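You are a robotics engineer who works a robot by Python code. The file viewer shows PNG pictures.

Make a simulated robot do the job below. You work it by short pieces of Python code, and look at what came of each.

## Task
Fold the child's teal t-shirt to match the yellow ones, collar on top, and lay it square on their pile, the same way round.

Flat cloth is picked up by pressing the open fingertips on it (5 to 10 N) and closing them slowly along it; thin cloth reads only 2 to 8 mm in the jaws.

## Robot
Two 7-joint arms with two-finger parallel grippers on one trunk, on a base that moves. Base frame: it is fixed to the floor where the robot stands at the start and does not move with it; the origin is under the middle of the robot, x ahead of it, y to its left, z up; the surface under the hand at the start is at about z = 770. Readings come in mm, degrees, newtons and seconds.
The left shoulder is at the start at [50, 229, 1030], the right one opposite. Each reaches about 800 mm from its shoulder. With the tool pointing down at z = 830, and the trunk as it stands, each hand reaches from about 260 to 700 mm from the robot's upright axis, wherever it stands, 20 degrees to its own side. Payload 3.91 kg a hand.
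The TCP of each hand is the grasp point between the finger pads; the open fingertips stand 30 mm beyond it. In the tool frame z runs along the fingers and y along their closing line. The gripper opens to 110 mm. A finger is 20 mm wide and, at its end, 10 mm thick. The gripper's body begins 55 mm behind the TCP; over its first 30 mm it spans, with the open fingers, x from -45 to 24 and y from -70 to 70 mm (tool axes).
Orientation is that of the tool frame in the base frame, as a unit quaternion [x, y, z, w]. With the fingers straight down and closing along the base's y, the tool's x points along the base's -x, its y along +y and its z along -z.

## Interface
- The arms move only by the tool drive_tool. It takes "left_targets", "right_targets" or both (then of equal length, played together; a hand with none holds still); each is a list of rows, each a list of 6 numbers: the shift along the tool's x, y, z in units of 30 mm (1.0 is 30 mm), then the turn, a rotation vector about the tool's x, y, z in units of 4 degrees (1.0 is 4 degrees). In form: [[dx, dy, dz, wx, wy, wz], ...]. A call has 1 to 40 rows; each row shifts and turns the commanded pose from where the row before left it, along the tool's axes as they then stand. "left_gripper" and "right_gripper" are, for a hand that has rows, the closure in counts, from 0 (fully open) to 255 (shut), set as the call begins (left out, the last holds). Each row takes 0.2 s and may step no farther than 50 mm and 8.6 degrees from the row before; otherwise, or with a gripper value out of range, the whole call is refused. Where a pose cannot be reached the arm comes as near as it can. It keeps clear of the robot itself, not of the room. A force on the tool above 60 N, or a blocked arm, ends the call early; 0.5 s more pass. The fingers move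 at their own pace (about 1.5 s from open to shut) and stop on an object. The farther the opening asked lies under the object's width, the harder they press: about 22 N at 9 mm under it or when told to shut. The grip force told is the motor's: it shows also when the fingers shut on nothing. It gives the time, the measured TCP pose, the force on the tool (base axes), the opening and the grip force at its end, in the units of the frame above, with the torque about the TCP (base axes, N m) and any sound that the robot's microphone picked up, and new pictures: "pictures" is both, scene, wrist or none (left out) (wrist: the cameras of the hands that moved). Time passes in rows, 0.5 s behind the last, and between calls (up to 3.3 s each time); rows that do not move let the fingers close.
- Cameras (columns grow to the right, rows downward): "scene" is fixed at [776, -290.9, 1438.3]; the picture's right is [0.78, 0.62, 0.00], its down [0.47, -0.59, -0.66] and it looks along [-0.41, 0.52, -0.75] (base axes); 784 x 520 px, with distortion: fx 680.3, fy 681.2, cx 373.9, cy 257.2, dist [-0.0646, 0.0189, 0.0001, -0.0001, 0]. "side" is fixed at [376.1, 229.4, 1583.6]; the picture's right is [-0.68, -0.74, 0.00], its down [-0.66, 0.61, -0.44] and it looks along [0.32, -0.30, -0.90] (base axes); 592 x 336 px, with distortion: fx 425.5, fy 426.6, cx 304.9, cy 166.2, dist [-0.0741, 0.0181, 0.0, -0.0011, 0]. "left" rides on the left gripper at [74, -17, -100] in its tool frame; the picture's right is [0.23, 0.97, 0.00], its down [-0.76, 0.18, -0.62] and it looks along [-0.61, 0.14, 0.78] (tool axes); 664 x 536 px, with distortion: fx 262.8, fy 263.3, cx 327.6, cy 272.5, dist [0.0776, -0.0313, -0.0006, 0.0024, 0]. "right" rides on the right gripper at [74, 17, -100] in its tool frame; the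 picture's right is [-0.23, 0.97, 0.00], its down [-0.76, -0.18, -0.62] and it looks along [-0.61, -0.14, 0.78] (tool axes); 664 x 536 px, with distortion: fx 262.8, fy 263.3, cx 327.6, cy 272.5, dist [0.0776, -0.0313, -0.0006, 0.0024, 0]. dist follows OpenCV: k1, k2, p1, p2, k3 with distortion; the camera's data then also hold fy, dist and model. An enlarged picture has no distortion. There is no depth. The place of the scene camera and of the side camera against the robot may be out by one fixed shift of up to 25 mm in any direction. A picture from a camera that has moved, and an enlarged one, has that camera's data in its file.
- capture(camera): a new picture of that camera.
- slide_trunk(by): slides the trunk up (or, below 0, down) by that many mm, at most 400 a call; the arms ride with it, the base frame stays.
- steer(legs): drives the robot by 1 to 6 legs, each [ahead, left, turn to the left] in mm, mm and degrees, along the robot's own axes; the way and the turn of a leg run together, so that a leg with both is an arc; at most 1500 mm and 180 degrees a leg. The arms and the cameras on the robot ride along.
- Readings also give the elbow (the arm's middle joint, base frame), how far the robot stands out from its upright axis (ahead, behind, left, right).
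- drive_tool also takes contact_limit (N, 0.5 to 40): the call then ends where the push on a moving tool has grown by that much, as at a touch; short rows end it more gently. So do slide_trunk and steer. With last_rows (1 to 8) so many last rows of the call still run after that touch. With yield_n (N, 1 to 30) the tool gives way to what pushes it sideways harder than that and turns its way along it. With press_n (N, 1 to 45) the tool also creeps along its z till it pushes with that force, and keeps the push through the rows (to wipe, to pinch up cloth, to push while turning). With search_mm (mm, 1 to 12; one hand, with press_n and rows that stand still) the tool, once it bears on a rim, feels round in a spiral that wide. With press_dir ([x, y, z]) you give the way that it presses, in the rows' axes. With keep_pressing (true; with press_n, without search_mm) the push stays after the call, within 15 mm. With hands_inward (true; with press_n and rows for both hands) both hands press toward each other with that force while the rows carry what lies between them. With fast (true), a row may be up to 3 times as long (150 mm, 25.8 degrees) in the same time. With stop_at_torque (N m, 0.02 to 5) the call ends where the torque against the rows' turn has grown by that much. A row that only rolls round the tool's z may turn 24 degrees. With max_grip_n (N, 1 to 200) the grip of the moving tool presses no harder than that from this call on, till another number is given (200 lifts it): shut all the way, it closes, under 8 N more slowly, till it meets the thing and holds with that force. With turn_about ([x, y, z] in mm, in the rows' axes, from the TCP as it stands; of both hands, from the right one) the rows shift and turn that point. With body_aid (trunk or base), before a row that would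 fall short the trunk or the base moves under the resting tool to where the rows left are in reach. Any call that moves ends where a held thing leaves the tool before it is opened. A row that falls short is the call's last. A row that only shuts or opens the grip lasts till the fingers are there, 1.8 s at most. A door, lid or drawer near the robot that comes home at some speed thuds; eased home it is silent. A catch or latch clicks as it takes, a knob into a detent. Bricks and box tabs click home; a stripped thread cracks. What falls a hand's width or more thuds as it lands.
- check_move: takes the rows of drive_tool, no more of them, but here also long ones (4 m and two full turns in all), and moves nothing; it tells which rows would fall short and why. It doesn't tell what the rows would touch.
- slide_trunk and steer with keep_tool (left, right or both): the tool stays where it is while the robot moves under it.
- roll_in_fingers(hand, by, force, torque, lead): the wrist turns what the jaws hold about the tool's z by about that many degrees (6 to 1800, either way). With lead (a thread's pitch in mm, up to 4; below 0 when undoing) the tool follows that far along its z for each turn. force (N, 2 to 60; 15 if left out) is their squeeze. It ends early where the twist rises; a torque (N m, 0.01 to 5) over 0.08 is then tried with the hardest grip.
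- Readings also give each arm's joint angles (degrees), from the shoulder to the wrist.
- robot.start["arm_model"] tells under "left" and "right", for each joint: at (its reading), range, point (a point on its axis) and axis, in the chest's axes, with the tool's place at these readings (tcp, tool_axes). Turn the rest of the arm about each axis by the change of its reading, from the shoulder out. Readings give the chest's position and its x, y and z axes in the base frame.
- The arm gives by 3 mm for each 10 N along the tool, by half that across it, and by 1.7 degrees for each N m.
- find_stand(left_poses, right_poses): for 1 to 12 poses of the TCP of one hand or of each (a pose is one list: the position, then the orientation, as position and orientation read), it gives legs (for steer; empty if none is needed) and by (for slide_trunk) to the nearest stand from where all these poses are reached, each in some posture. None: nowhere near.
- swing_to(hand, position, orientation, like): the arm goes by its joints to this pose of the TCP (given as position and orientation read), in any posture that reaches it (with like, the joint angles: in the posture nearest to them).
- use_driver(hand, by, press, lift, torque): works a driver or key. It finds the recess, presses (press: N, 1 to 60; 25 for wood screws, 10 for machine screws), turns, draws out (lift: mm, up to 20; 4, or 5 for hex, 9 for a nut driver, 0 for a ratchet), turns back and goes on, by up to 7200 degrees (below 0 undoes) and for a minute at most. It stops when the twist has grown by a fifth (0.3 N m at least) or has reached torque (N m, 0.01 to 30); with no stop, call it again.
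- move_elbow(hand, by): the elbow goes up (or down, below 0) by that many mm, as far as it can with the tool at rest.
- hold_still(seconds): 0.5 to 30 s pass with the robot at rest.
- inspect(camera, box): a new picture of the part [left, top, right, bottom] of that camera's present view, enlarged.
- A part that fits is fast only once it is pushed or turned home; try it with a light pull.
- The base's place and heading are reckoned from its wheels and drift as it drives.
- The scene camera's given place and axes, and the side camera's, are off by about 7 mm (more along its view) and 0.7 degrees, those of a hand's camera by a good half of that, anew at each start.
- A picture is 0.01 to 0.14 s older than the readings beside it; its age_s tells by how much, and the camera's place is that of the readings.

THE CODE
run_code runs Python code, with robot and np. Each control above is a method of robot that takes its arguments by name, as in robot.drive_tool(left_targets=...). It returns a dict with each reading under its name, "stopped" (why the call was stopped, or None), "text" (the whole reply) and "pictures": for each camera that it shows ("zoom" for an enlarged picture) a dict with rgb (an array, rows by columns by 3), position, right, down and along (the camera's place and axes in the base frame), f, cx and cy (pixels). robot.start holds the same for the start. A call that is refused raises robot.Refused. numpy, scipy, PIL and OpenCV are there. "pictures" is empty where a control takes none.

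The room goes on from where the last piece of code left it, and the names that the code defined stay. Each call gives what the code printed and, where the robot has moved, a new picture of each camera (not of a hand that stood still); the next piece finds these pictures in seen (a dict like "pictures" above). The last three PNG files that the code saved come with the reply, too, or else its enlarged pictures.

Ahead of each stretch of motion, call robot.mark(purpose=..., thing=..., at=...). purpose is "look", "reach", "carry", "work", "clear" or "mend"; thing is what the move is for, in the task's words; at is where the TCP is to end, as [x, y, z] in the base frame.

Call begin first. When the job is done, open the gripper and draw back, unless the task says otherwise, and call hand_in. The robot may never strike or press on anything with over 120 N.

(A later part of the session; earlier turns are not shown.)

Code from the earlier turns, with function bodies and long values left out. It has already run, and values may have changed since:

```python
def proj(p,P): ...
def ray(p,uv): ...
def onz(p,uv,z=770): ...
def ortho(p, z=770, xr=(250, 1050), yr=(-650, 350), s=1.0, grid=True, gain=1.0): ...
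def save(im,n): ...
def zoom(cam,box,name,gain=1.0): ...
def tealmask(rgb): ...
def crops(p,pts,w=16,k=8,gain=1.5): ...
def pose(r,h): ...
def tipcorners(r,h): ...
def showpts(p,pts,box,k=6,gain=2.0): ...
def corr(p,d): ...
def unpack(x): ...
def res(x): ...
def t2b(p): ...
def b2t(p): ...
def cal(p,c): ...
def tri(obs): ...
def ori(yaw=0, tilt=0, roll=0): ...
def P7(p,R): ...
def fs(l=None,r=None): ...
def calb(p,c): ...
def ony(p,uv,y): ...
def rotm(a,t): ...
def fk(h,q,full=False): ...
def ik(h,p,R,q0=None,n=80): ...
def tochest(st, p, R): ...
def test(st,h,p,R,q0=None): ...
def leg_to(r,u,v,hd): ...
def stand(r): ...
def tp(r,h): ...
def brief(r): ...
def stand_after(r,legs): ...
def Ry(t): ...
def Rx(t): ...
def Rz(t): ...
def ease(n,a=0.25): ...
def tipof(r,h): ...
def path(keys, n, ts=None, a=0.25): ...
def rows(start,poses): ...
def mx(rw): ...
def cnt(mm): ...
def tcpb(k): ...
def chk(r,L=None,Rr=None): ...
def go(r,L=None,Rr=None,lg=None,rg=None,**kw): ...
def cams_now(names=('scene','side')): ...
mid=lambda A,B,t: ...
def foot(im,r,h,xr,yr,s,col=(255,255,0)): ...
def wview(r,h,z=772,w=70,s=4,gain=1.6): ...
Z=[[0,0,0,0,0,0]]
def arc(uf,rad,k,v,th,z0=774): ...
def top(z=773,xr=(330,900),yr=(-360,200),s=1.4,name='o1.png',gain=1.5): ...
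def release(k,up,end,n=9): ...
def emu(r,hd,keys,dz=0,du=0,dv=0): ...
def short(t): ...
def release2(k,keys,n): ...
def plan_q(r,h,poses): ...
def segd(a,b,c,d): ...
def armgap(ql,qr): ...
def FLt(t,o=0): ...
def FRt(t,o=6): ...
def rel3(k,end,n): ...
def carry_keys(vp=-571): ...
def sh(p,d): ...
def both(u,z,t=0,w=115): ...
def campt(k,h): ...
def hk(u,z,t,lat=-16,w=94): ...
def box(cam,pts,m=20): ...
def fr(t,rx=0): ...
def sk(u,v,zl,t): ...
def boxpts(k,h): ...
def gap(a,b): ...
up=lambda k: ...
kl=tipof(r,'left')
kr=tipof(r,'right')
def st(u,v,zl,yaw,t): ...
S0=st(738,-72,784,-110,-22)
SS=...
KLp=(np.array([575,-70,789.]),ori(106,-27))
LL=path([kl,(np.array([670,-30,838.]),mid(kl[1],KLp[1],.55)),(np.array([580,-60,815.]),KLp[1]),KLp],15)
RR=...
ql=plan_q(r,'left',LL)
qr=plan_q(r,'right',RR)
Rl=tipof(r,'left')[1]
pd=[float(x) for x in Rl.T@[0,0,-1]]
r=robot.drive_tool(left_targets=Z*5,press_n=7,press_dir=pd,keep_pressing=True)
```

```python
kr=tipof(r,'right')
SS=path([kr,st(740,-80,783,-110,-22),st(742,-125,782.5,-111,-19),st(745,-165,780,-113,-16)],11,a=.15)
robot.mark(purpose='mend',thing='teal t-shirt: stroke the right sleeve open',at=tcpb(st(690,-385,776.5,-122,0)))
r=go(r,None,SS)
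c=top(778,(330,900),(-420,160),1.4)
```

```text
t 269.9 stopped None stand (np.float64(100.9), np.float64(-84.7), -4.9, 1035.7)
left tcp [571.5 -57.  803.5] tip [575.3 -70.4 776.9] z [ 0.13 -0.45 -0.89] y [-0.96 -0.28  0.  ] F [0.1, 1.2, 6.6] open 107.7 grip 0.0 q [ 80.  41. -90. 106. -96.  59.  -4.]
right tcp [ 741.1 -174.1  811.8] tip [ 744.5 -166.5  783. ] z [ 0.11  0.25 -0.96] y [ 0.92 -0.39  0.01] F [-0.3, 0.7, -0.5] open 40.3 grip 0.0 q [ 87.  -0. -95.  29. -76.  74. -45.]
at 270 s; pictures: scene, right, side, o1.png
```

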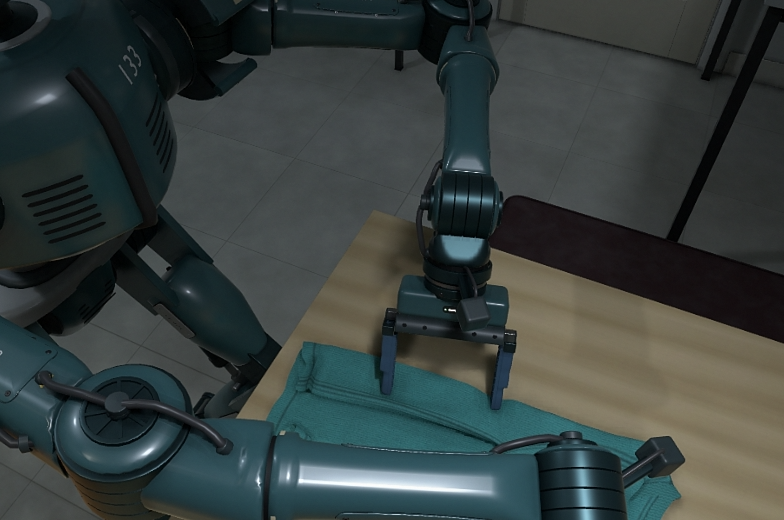

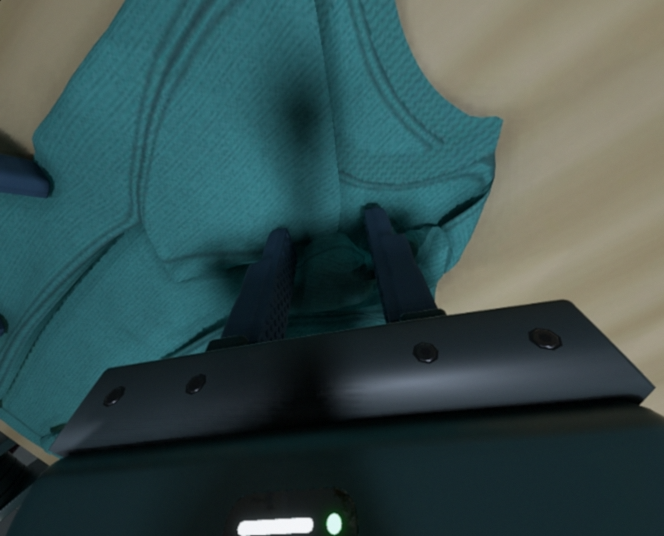

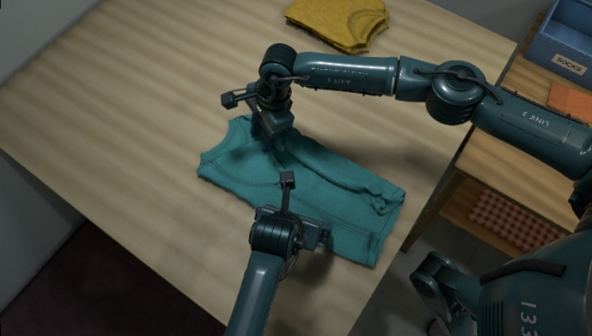

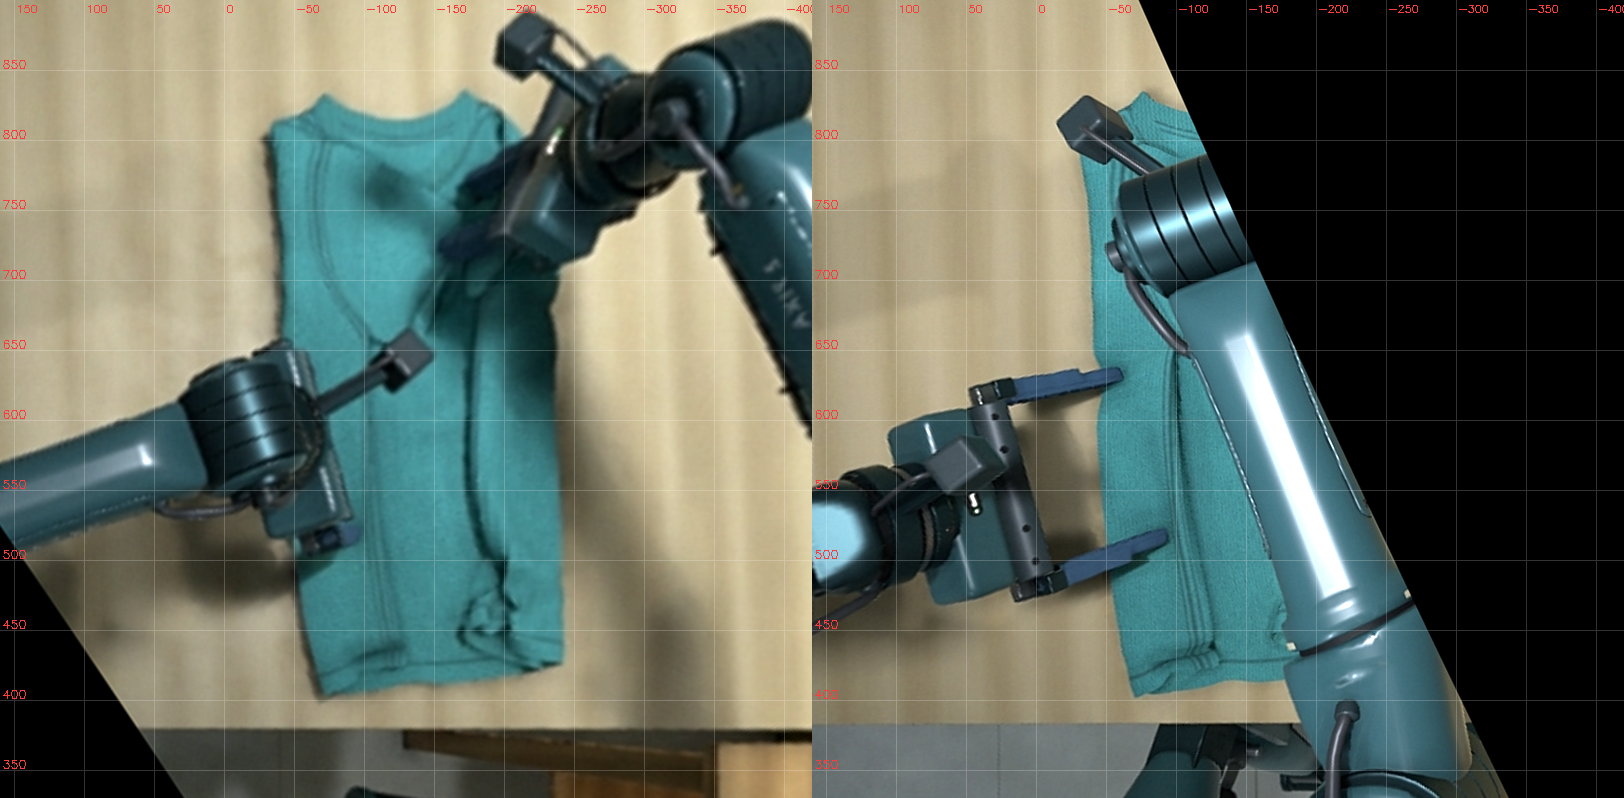

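```python
kr=tipof(r,'right')
SS=path([kr,st(750,-200,777.5,-113,-14),st(744,-260,776.5,-116,-8),st(722,-330,776.5,-120,-4),st(695,-392,776.5,-121,-2)],19,a=.1)
SS+=path([SS[-1],(np.array([688,-400,805.]),ori(-118,-3)),(np.array([650,-370,845.]),ori(-110,-6))],6)
print(short(chk(r,None,SS)))
r=go(r,None,SS,rg=76)
c=top(776,(330,900),(-460,120),1.4)
```

```text
every row is in reach
t 275.6 stopped None stand (np.float64(100.9), np.float64(-84.7), -4.9, 1035.8)
left tcp [571.4 -57.4 803.2] tip [575.1 -70.9 776.6] z [ 0.12 -0.45 -0.89] y [-0.96 -0.28  0.01] F [1.9, 1.5, 8.0] open 107.7 grip 0.1 q [ 80.  41. -90. 106. -96.  59.  -4.]
right tcp [ 649.  -372.4  875.5] tip [ 649.9 -369.5  845.7] z [ 0.03  0.1  -0.99] y [ 0.94 -0.34 -0.  ] F [-0.8, -0.4, -0.2] open 75.9 grip 0.0 q [ 98.  37. -99.  70. -78.  84. -43.]
at 276 s; pictures: scene, right, side, o1.png
```

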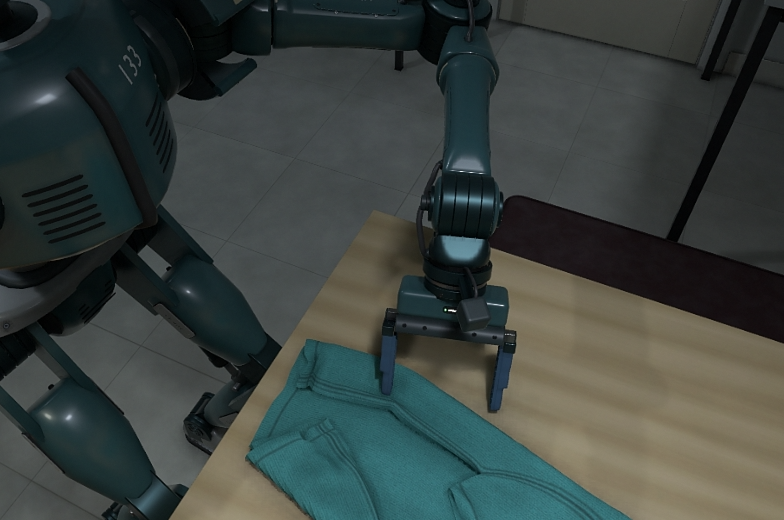

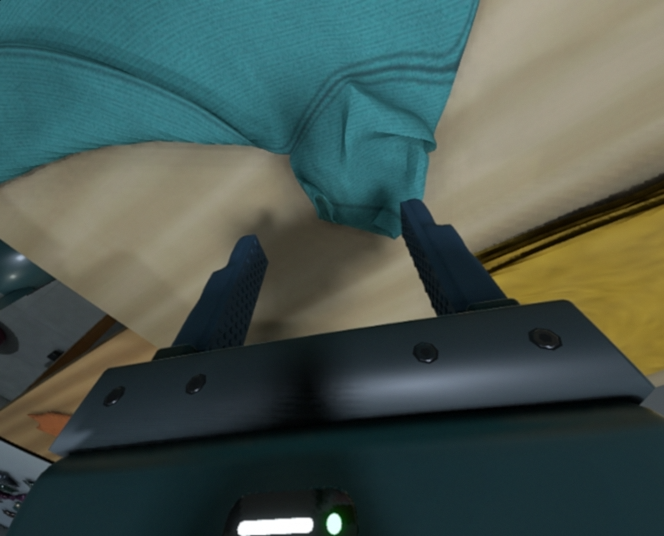

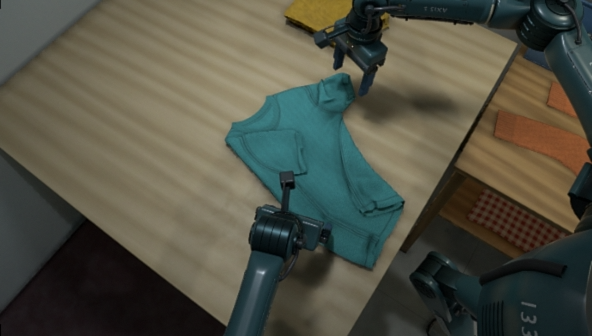

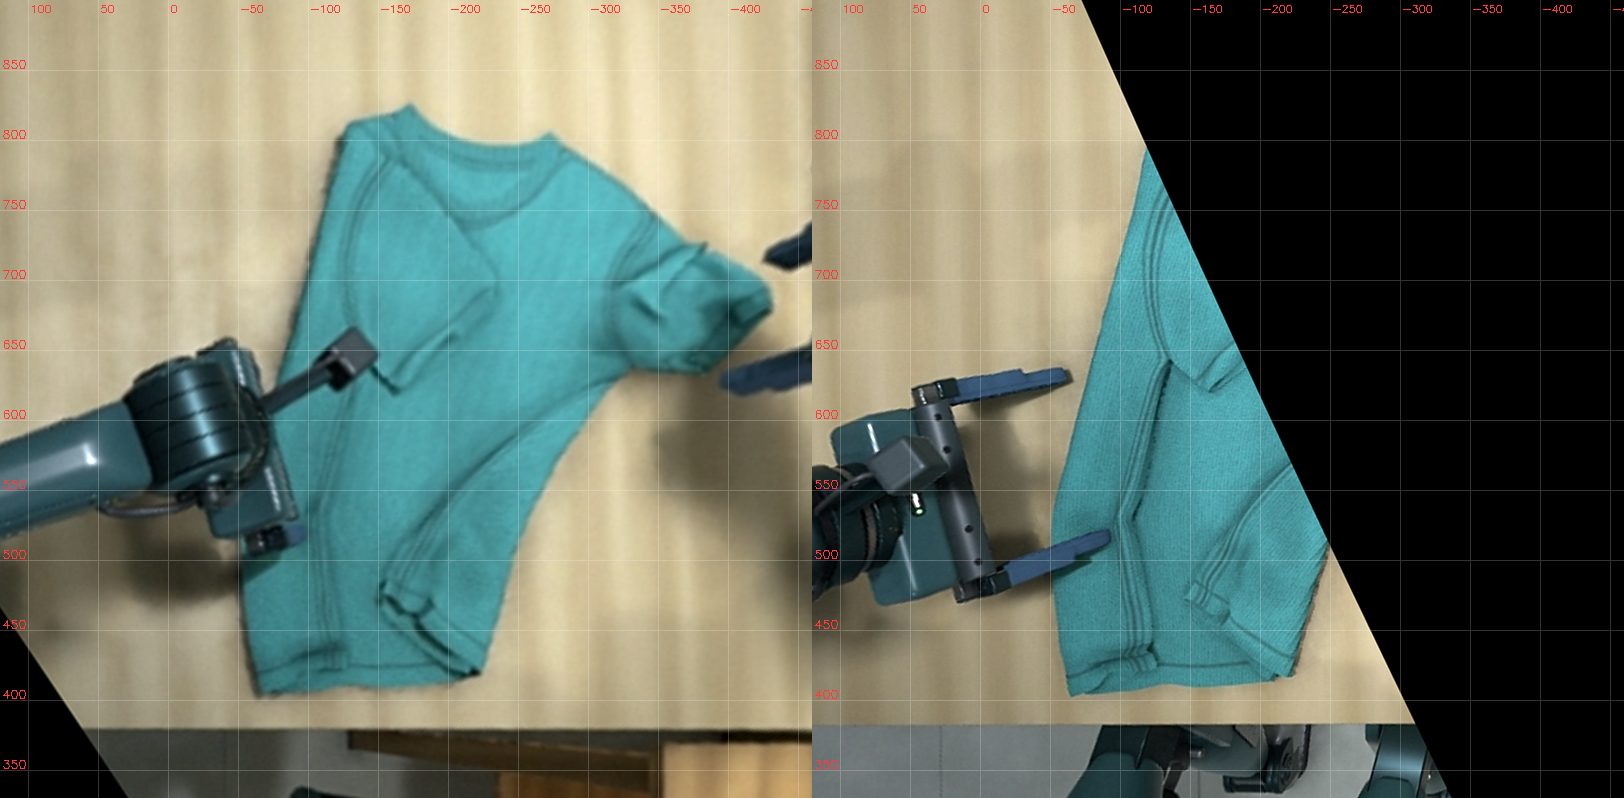

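```python
zoom('right',[250,40,470,260],'z1.png',1.6)
zoom('side',[290,55,380,135],'z2.png',1.4)
cr=cal(robot.capture(camera='right')['pictures']['right'],'right')
xr,yr,s=(560,820),(-480,-240),2.8
save(ortho(cr,774,xr,yr,s,gain=1.6),'w1.png')
```

```text
at 276 s; pictures: z1.png, z2.png, w1.png
```

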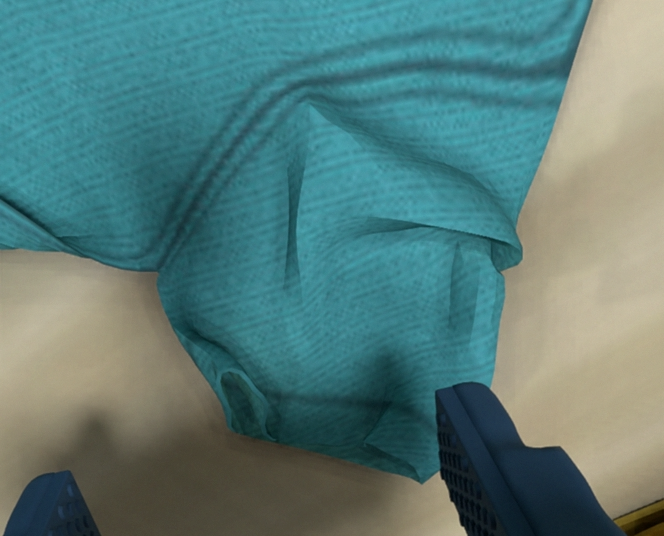

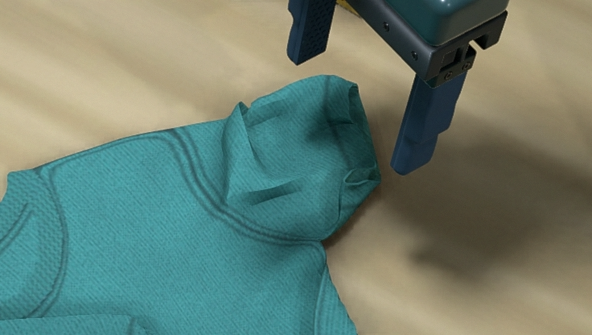

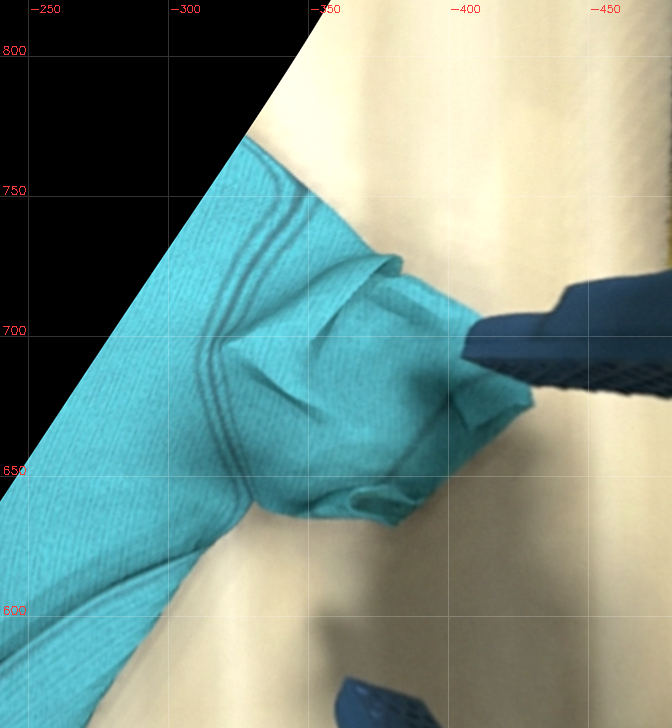

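```python
kl=tipof(r,'left'); kr=tipof(r,'right')
KLp=(np.array([717,-152,787.]),ori(96,-20))
LL=path([kl,(np.array([582,-72,805.]),kl[1]),(np.array([660,-115,825.]),mid(kl[1],KLp[1],.6)),(np.array([715,-150,805.]),KLp[1]),KLp],13)
KRh=(np.array([495,-245,835.]),ori(-92,-12))
RR=path([kr,(np.array([550,-320,850.]),mid(kr[1],KRh[1],.55)),KRh],13)
KLe=(np.array([726,-100,781.]),ori(110,-20))
print(mx(rows(kl,LL)),mx(rows(kr,RR)),short(chk(r,LL+path([KLp,KLe],5),RR+[KRh]*5)))
ql=plan_q(r,'left',LL); qr=plan_q(r,'right',RR); print([armgap(a[0],b[0]) for a,b in zip(ql,qr)]); print([gap(a,b) for a,b in zip(LL,RR)],np.round(ql[-1][0]))
```

```text
(np.float64(25.9), np.float64(1.8)) (np.float64(21.5), np.float64(2.0)) every row is in reach
[330, 323, 311, 295, 275, 259, 248, 243, 243, 248, 250, 251, 251]
[202, 194, 180, 157, 134, 117, 109, 119, 111, 110, 114, 119, 119] [ 84.   4. -87.  43. -83.  73. -43.]
at 276 s; pictures: scene, side
```

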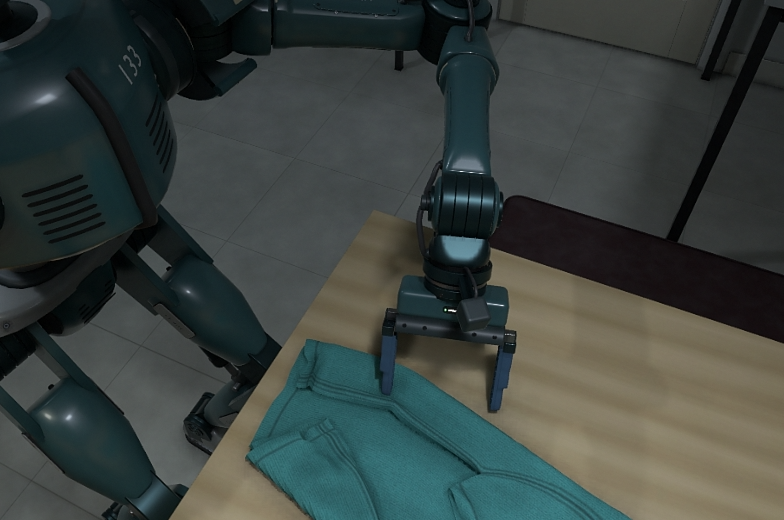

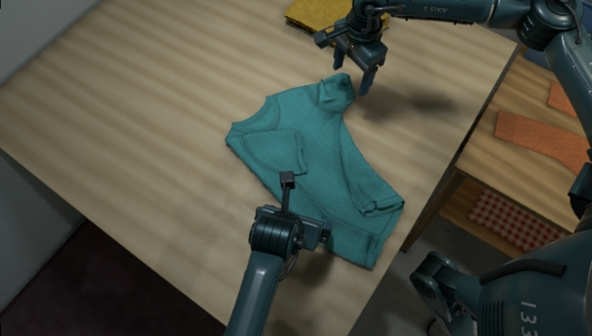

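```python
robot.mark(purpose='mend',thing='teal t-shirt: slide it straight',at=tcpb(KLe))
r=go(r,LL,RR,lg=100,rg=90)
Rl=tipof(r,'left')[1]; pd=[float(x) for x in Rl.T@[0,0,-1]]
r=robot.drive_tool(left_targets=Z*4,press_n=5,press_dir=pd); brief(r)
kl=tipof(r,'left')
KLe=(np.array([726,-100,kl[0][2]]),Rz(14)@kl[1])
r=go(r,path([kl,KLe],10),None,press_n=5,press_dir=pd)
c=top(776,(330,900),(-420,160),1.4)
```

```text
t 278.6 stopped None stand (np.float64(100.9), np.float64(-84.7), -4.9, 1035.3)
left tcp [ 715.9 -143.9  812.3] tip [ 717.1 -153.7  784. ] z [ 0.04 -0.33 -0.94] y [-0.99 -0.11 -0.01] F [0.5, 0.1, 0.3] open 100.6 grip 0.1 q [ 84.   4. -86.  42. -84.  73. -43.]
right tcp [ 496.1 -251.7  863.5] tip [ 496.3 -245.6  834.1] z [ 0.01  0.21 -0.98] y [ 1.   -0.04 -0.  ] F [-0.1, -0.4, 0.4] open 89.9 grip 0.1 q [100.  46. -99. 114. -79.  75. -27.]
t 280.1 stopped None stand (np.float64(101.0), np.float64(-84.7), -4.9, 1035.3)
left tcp [ 715.7 -141.9  806.2] tip [ 717.  -151.8  777.9] z [ 0.04 -0.33 -0.94] y [-0.99 -0.11 -0.01] F [0.3, 0.8, 1.2] open 99.6 grip 0.0 q [ 83.   4. -86.  42. -84.  73. -43.]
right tcp [ 496.  -252.   863.5] tip [ 496.2 -245.9  834.1] z [ 0.01  0.21 -0.98] y [ 1.   -0.04 -0.  ] F [0.4, 0.3, 0.7] open 89.9 grip 0.1 q [100.  46. -99. 114. -79.  75. -27.]
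t 282.4 stopped None stand (np.float64(100.9), np.float64(-84.7), -4.9, 1035.3)
left tcp [722.3 -93.9 805.8] tip [ 725.9 -103.4  777.6] z [ 0.12 -0.32 -0.94] y [-0.94 -0.34 -0.01] F [0.3, -1.8, 5.1] open 99.7 grip 0.1 q [ 84.  14. -88.  54. -87.  69. -27.]
right tcp [ 495.8 -252.   863.7] tip [ 496.  -245.8  834.3] z [ 0.01  0.21 -0.98] y [ 1.   -0.04 -0.  ] F [-0.6, 0.0, 0.6] open 89.9 grip 0.0 q [100.  46. -99. 114. -79.  75. -27.]
at 283 s; pictures: scene, right, left, side, o1.png
```

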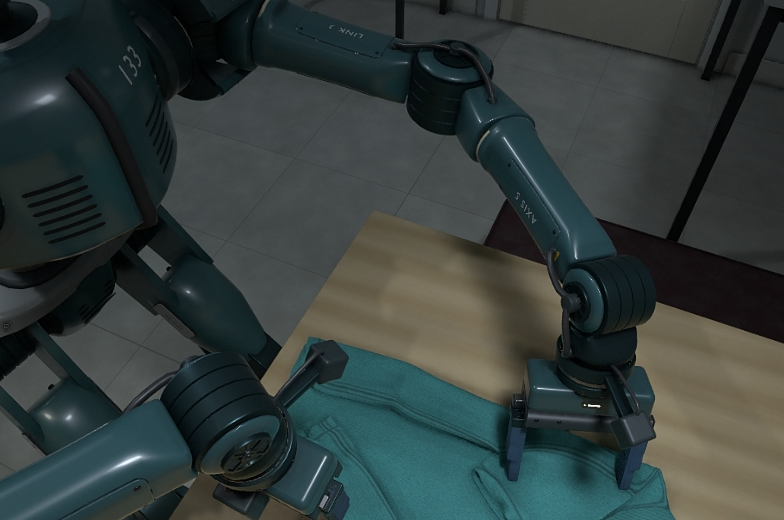

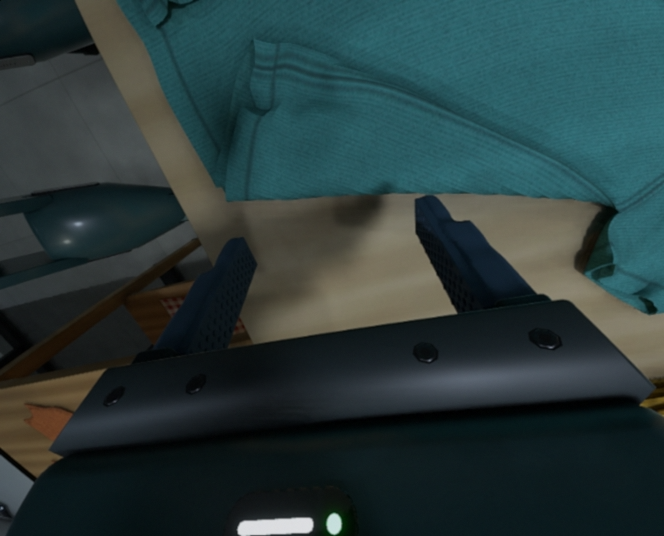

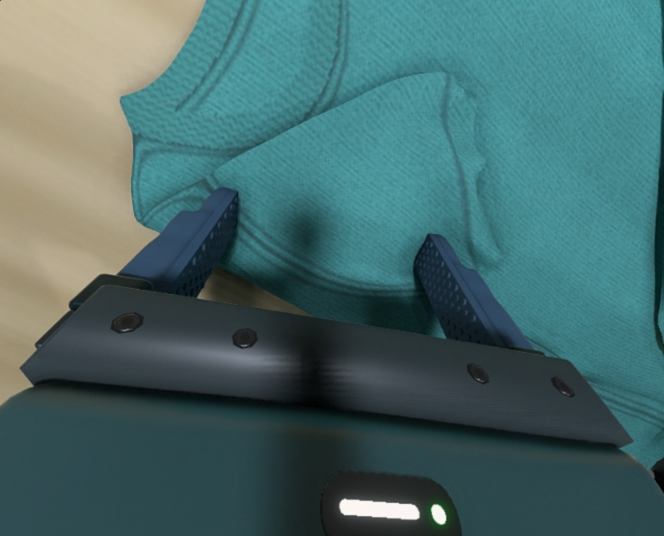

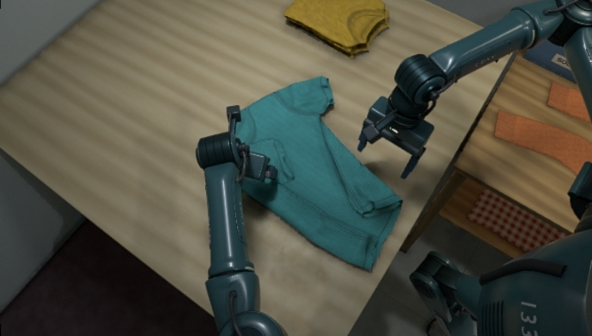

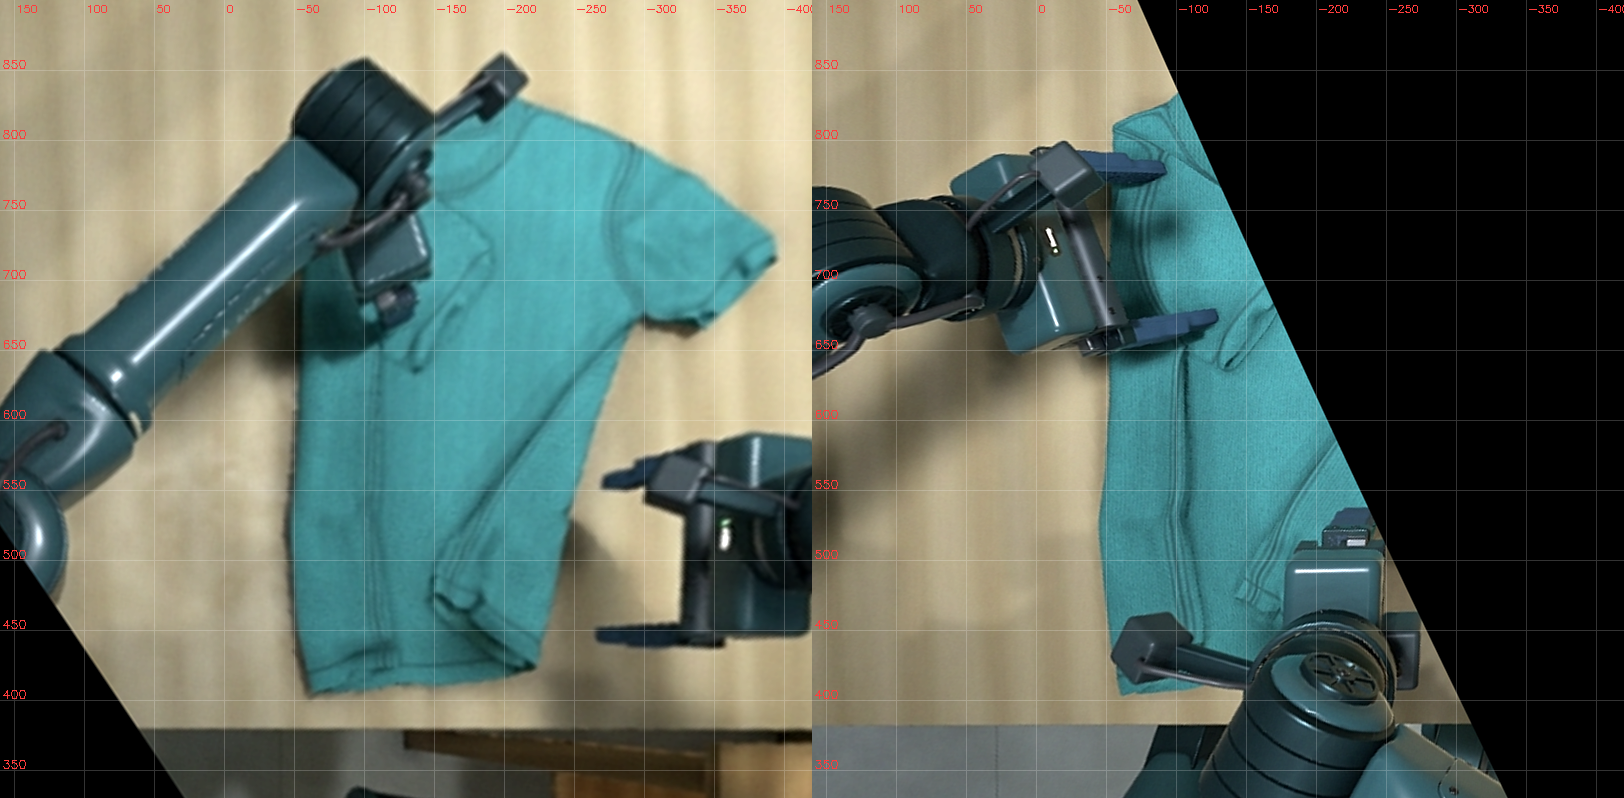

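```python
kl=tipof(r,'left'); kr=tipof(r,'right')
A=path([kr,(np.array([522,-175,822.]),ori(-102,-7)),st(534,-140,790,-106,-4),st(533,-146,778,-106,-3)],10,a=.2)
B=path([A[-1],st(518,-205,777,-106,-2),st(498,-275,776.5,-106,0),st(482,-335,776.5,-106,0)],17,a=.1)
C=path([B[-1],(np.array([490,-345,805.]),ori(-107,0)),(np.array([560,-355,835.]),ori(-112,0))],6)
RR=A+B+C
print(mx(rows(kr,RR)),short(chk(r,None,RR)))
qr=plan_q(r,'right',RR); qL=np.array(r['left_joint angles']); print(min(armgap(qL,b[0]) for b in qr),min(gap(kl,b) for b in RR))
robot.mark(purpose='mend',thing='teal t-shirt: brush the right hem corner open',at=tcpb(C[-1]))
r=go(r,None,RR,rg=74)
c=top(774,(330,900),(-420,160),1.4)
```

```text
(np.float64(26.4), np.float64(2.5)) every row is in reach
198 35
t 289.5 stopped None stand (np.float64(100.9), np.float64(-84.7), -4.9, 1038.1)
left tcp [722.3 -93.9 805.8] tip [ 725.8 -103.4  777.6] z [ 0.12 -0.32 -0.94] y [-0.94 -0.34 -0.  ] F [0.6, -1.0, 5.3] open 99.7 grip 0.0 q [ 83.  14. -88.  54. -87.  69. -27.]
right tcp [ 559.2 -354.2  865.7] tip [ 559.  -354.   835.7] z [-0.01  0.01 -1.  ] y [ 0.93 -0.38 -0.01] F [0.5, -1.0, 0.5] open 74.0 grip 0.0 q [ 103.   46. -104.   97.  -81.   84.  -24.]
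at 290 s; pictures: scene, right, side, o1.png
```

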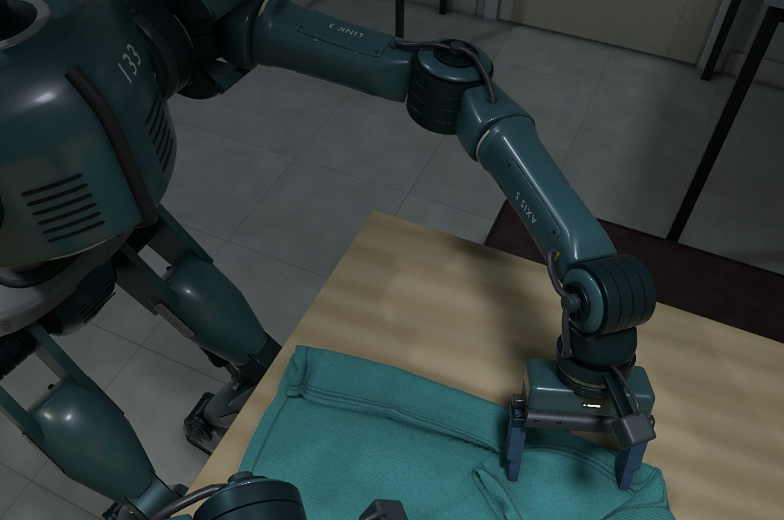

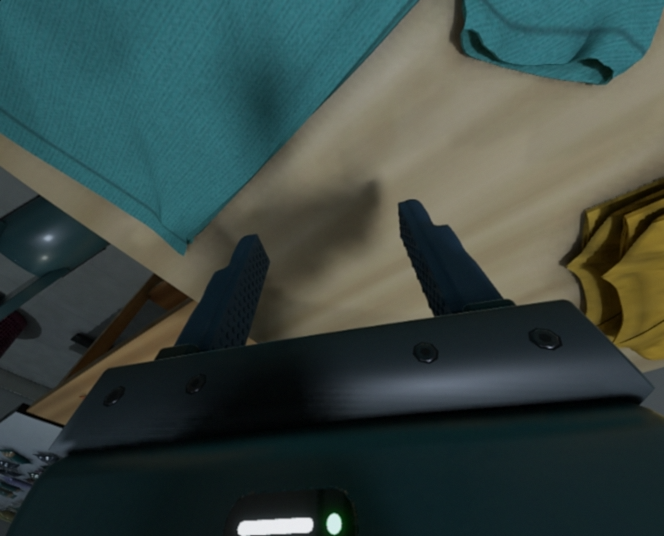

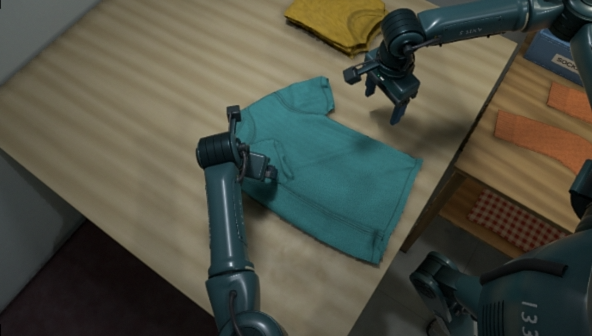

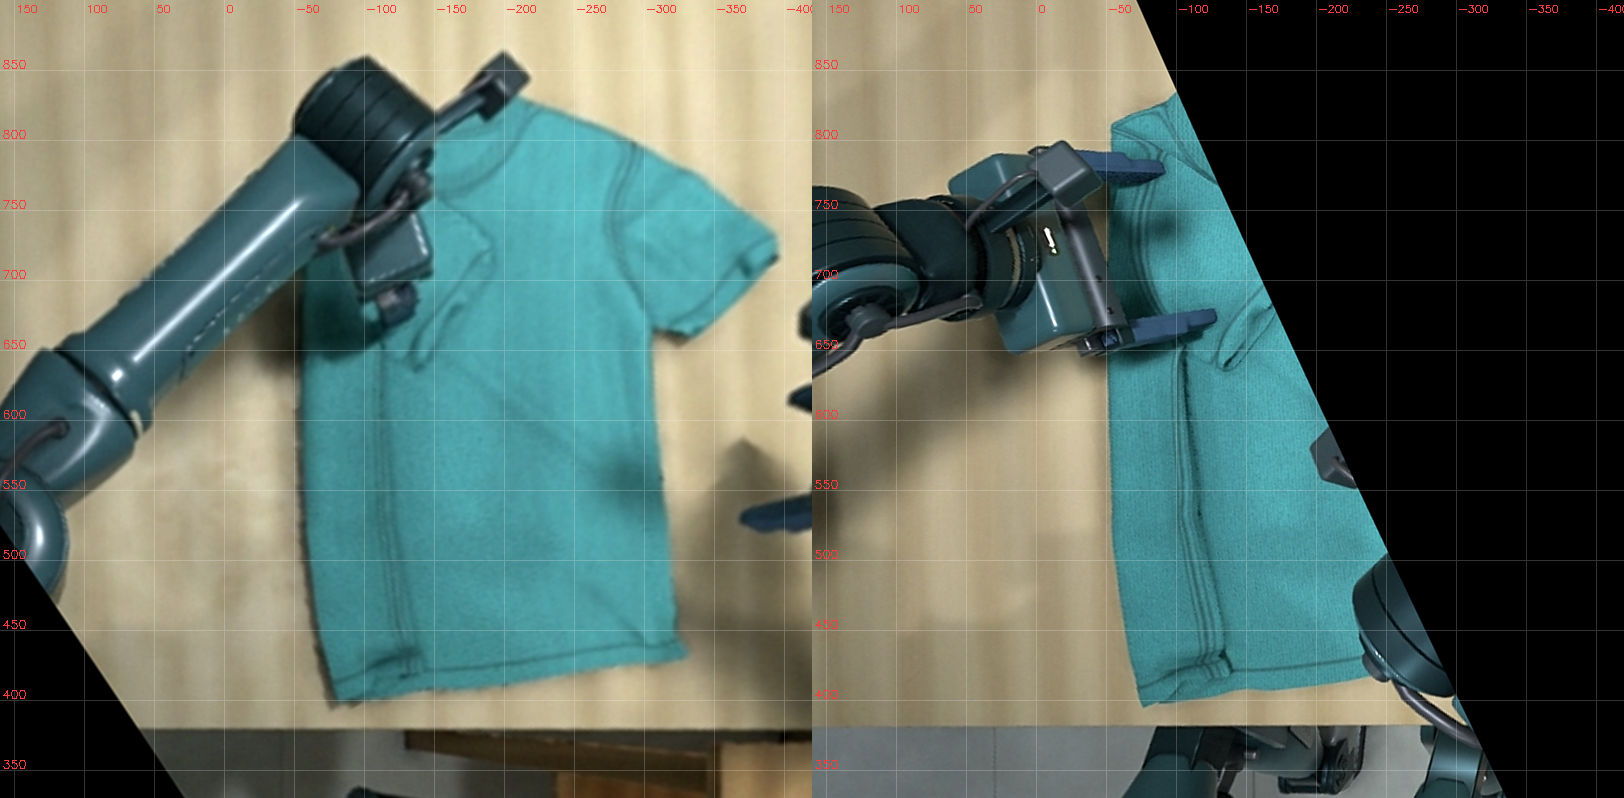

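```python
kl=tipof(r,'left'); kr=tipof(r,'right')
for yw,t in ((135,-24),(135,-28),(135,-32),(142,-28)):
    a=(np.array([704,-356,776.]),ori(yw,t)); e=plan_q(r,'left',path([kl,a],12))[-1]; print('L cuff',yw,t,round(float(e[1]),1),np.round(e[0]))
# right on cuff, left on hem
for name,Ls,Le,Rs,Re in [('A',(np.array([448,-320,773.]),FLt(0,0)),(np.array([432,-205,785.]),FLt(-22,0)),(np.array([704,-356,773.]),ori(-30,0)),(np.array([705,-135,790.]),Rx(-15)@Ry(20)@ori(10))),
                         ('B',(np.array([448,-320,773.]),ori(100,-15)),(np.array([432,-205,785.]),ori(90,-25)),(np.array([704,-356,773.]),ori(-45,0)),(np.array([705,-135,790.]),Rx(-12)@Ry(18)@ori(0)))]:
    LL=path([kl,(np.array([560,-150,850.]),mid(kl[1],Ls[1],.5)),Ls],14)+path([Ls,(np.array([440,-255,825.]),mid(Ls[1],Le[1],.5)),Le],12)
    RR=path([kr,Rs],14)+path([Rs,(np.array([705,-240,875.]),mid(Rs[1],Re[1],.5)),Re],12)
    ql=plan_q(r,'left',LL); qr=plan_q(r,'right',RR); print(name,[armgap(a[0],b[0]) for a,b in zip(ql,qr)][8::2],[gap(a,b) for a,b in zip(LL,RR)][8::2],max(a[1] for a in ql),max(a[1] for a in qr))
    print(short(chk(r,LL,RR)))
cr=cal(robot.capture(camera='right')['pictures']['right'],'right')
xr,yr,s=(380,780),(-440,-220),2.2
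save(ortho(cr,773,xr,yr,s,gain=1.6),'w1.png')
```

```text
L cuff 135 -24 80.8 [ 81. -22. -80.  12. -86.  56. -15.]
L cuff 135 -28 23.4 [  81.  -22.  -90.   30. -104.   53.   15.]
L cuff 135 -32 13.9 [  81.  -22.  -90.   30. -106.   51.   16.]
L cuff 142 -28 25.5 [  81.  -22.  -90.   32. -109.   54.   25.]
A [221, 166, 116, 112, 125, 134, 137, 137, 131] [45, 43, 61, 62, 55, 45, 37, 25, 23] 0.6833501505704623 0.2650002767818188
every row is in reach
B [225, 210, 172, 167, 174, 174, 169, 159, 147] [77, 84, 106, 108, 100, 91, 77, 63, 51] 0.15367109214297686 0.23817540922510427
every row is in reach
at 290 s; pictures: scene, side, w1.png
```

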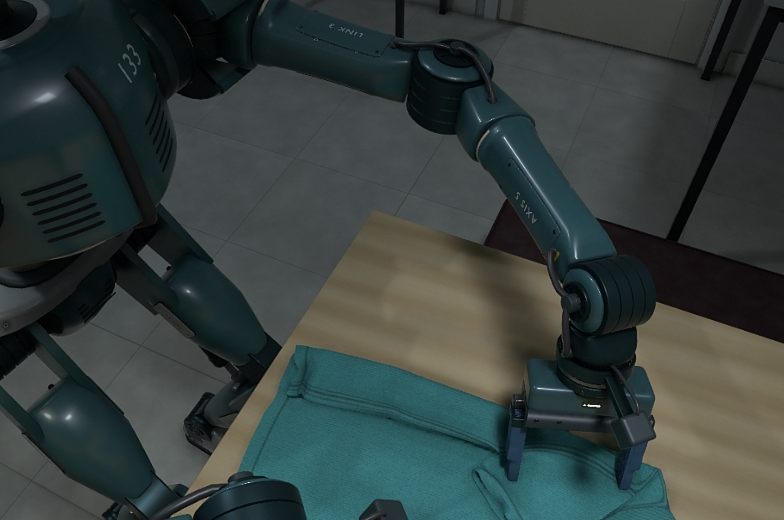

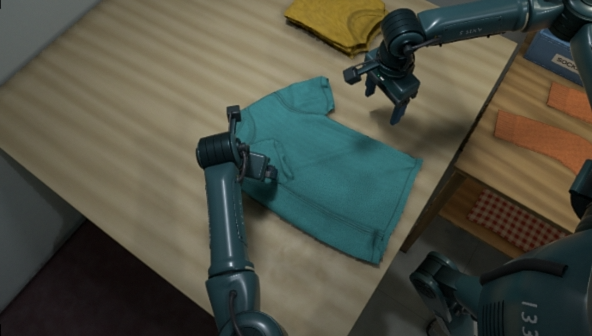

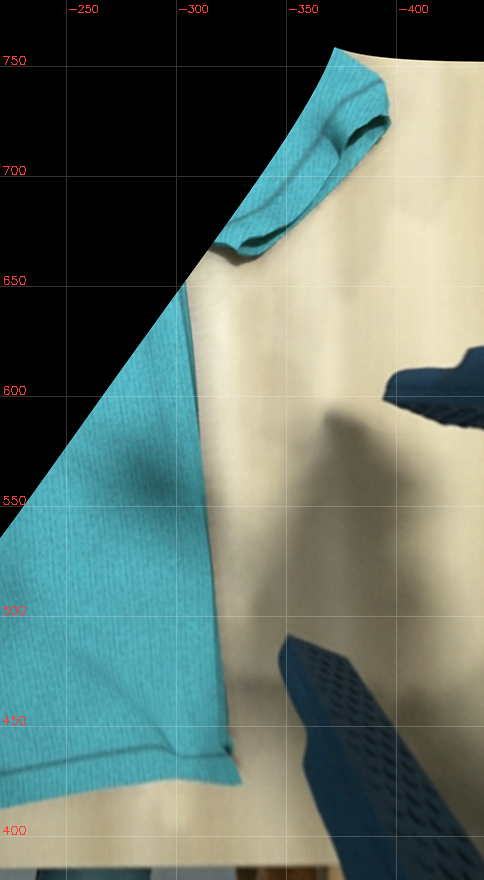

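```python
Ls=(np.array([448,-314,776.]),ori(166,-15)); Le=(np.array([432,-208,785.]),Rx(-22)@Ry(14)@ori(182))
Rs=(np.array([705,-360,774.]),ori(-195,-5)); Re=(np.array([708,-145,790.]),Rx(-14)@Ry(18)@ori(-168))
hv=lambda k,d:(k[0]+[0,0,d],k[1])
LL=path([kl,(np.array([715,-105,810.]),kl[1]),(np.array([570,-170,850.]),mid(kl[1],Ls[1],.5)),(np.array([462,-295,835.]),mid(kl[1],Ls[1],.92)),hv(Ls,38)],20)
RR=path([kr,(np.array([650,-365,840.]),mid(kr[1],Rs[1],.55)),hv(Rs,40)],16); RR+=[RR[-1]]*4
L2=path([LL[-1],Ls],4)+path([Ls,(np.array([436,-258,822.]),mid(Ls[1],Le[1],.5)),Le],12)
R2=path([RR[-1],Rs],4)+path([Rs,(np.array([708,-243,865.]),mid(Rs[1],Re[1],.5)),Re],12)
ql=plan_q(r,'left',LL+L2); qr=plan_q(r,'right',RR+R2); print([armgap(a[0],b[0]) for a,b in zip(ql,qr)][::2]);print([gap(a,b) for a,b in zip(LL+L2,RR+R2)][::2],max(a[1] for a in ql),max(a[1] for a in qr))
print(mx(rows(kl,LL)),mx(rows(kr,RR)),short(chk(r,LL+L2,RR+R2))); print(np.round(ql[23][0]),np.round(qr[23][0]),np.round(ql[-1][0]),np.round(qr[-1][0]))
```

```text
[312, 301, 277, 244, 224, 222, 227, 191, 167, 158, 158, 161, 162, 172, 180, 184, 184, 178]
[163, 153, 135, 119, 87, 73, 80, 114, 129, 134, 134, 134, 134, 134, 134, 130, 121, 116] 0.23041247815191243 0.2778348327313348
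(np.float64(31.5), np.float64(4.5)) (np.float64(12.8), np.float64(7.8)) every row is in reach
[  90.  -20.  -99.   79. -103.   81.   92.] [  93.   25. -108.   56.  -81.   75.   40.] [  86.   11.  -98.  119. -120.   71.  123.] [  97.   -3. -113.   56.  -94.   75.   43.]
at 290 s; pictures: scene, side
```

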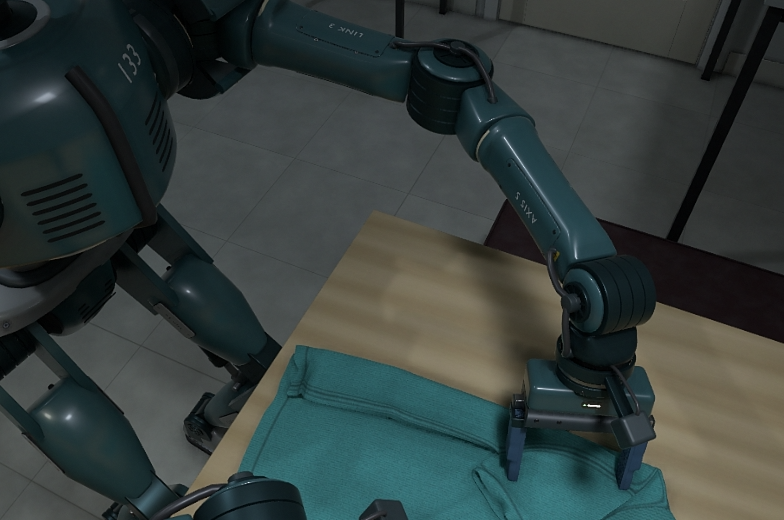

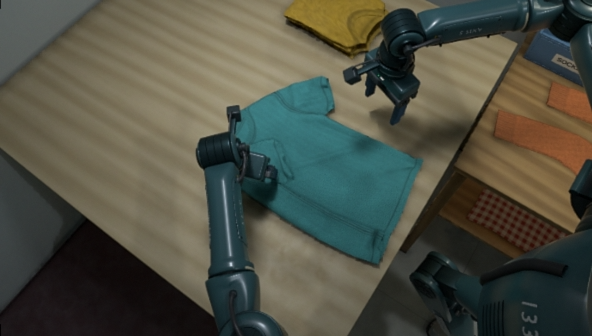

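```python
robot.mark(purpose='reach',thing='teal t-shirt: right cuff and right hem corner',at=tcpb(Rs))
l1=[(kl[0]+[0,0,6],kl[1]),(kl[0]+[-2,0,18],kl[1]),(kl[0]+[-8,-2,32],kl[1])]
r=go(r,l1,RR[:3],rg=34)
kl=tipof(r,'left'); kr=tipof(r,'right')
LL=path([kl,(np.array([570,-170,850.]),mid(kl[1],Ls[1],.5)),(np.array([462,-295,835.]),mid(kl[1],Ls[1],.92)),hv(Ls,36)],17)
RR=path([kr,(np.array([650,-365,840.]),mid(kr[1],Rs[1],.55)),hv(Rs,38)],15); RR+=[RR[-1]]*2
print(mx(rows(kl,LL)),mx(rows(kr,RR)))
r=go(r,LL,RR,lg=34)
save(np.hstack([wview(r,'left',773,65,5),wview(r,'right',773,65,5)]),'w1.png')
c=top(774,(330,900),(-420,160),1.4)
```

```text
t 290.5 stopped None stand (np.float64(100.9), np.float64(-84.7), -4.9, 1036.4)
left tcp [713.3 -93.8 835. ] tip [ 716.8 -103.1  806.7] z [ 0.12 -0.31 -0.94] y [-0.94 -0.34 -0.01] F [-0.4, -0.6, 0.6] open 99.7 grip 0.1 q [ 86.  16. -87.  59. -87.  72. -24.]
right tcp [ 575.9 -358.7  866.5] tip [ 576.  -358.7  836.5] z [ 0.01  0.   -1.  ] y [ 0.87 -0.49  0.  ] F [0.6, -0.2, 0.1] open 33.9 grip 0.0 q [ 104.   45. -106.   93.  -80.   83.  -19.]
(np.float64(31.4), np.float64(4.8)) (np.float64(12.2), np.float64(6.8))
t 294.3 stopped None stand (np.float64(100.9), np.float64(-84.7), -4.9, 1036.5)
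left tcp [ 443.9 -314.9  839.1] tip [ 451.5 -316.7  810.1] z [ 0.25 -0.06 -0.97] y [-0.24 -0.97 -0.  ] F [-0.7, 0.1, 0.0] open 34.3 grip 0.1 q [  93.  -19.  -95.   79. -102.   85.   90.]
right tcp [ 701.5 -357.4  841.5] tip [ 704.  -357.9  811.6] z [ 0.08 -0.02 -1.  ] y [-0.25 -0.97 -0.  ] F [-0.4, 0.2, 0.2] open 33.9 grip 0.1 q [  97.   25. -106.   56.  -80.   78.   39.]
at 294 s; pictures: scene, right, left, side, w1.png, o1.png
```

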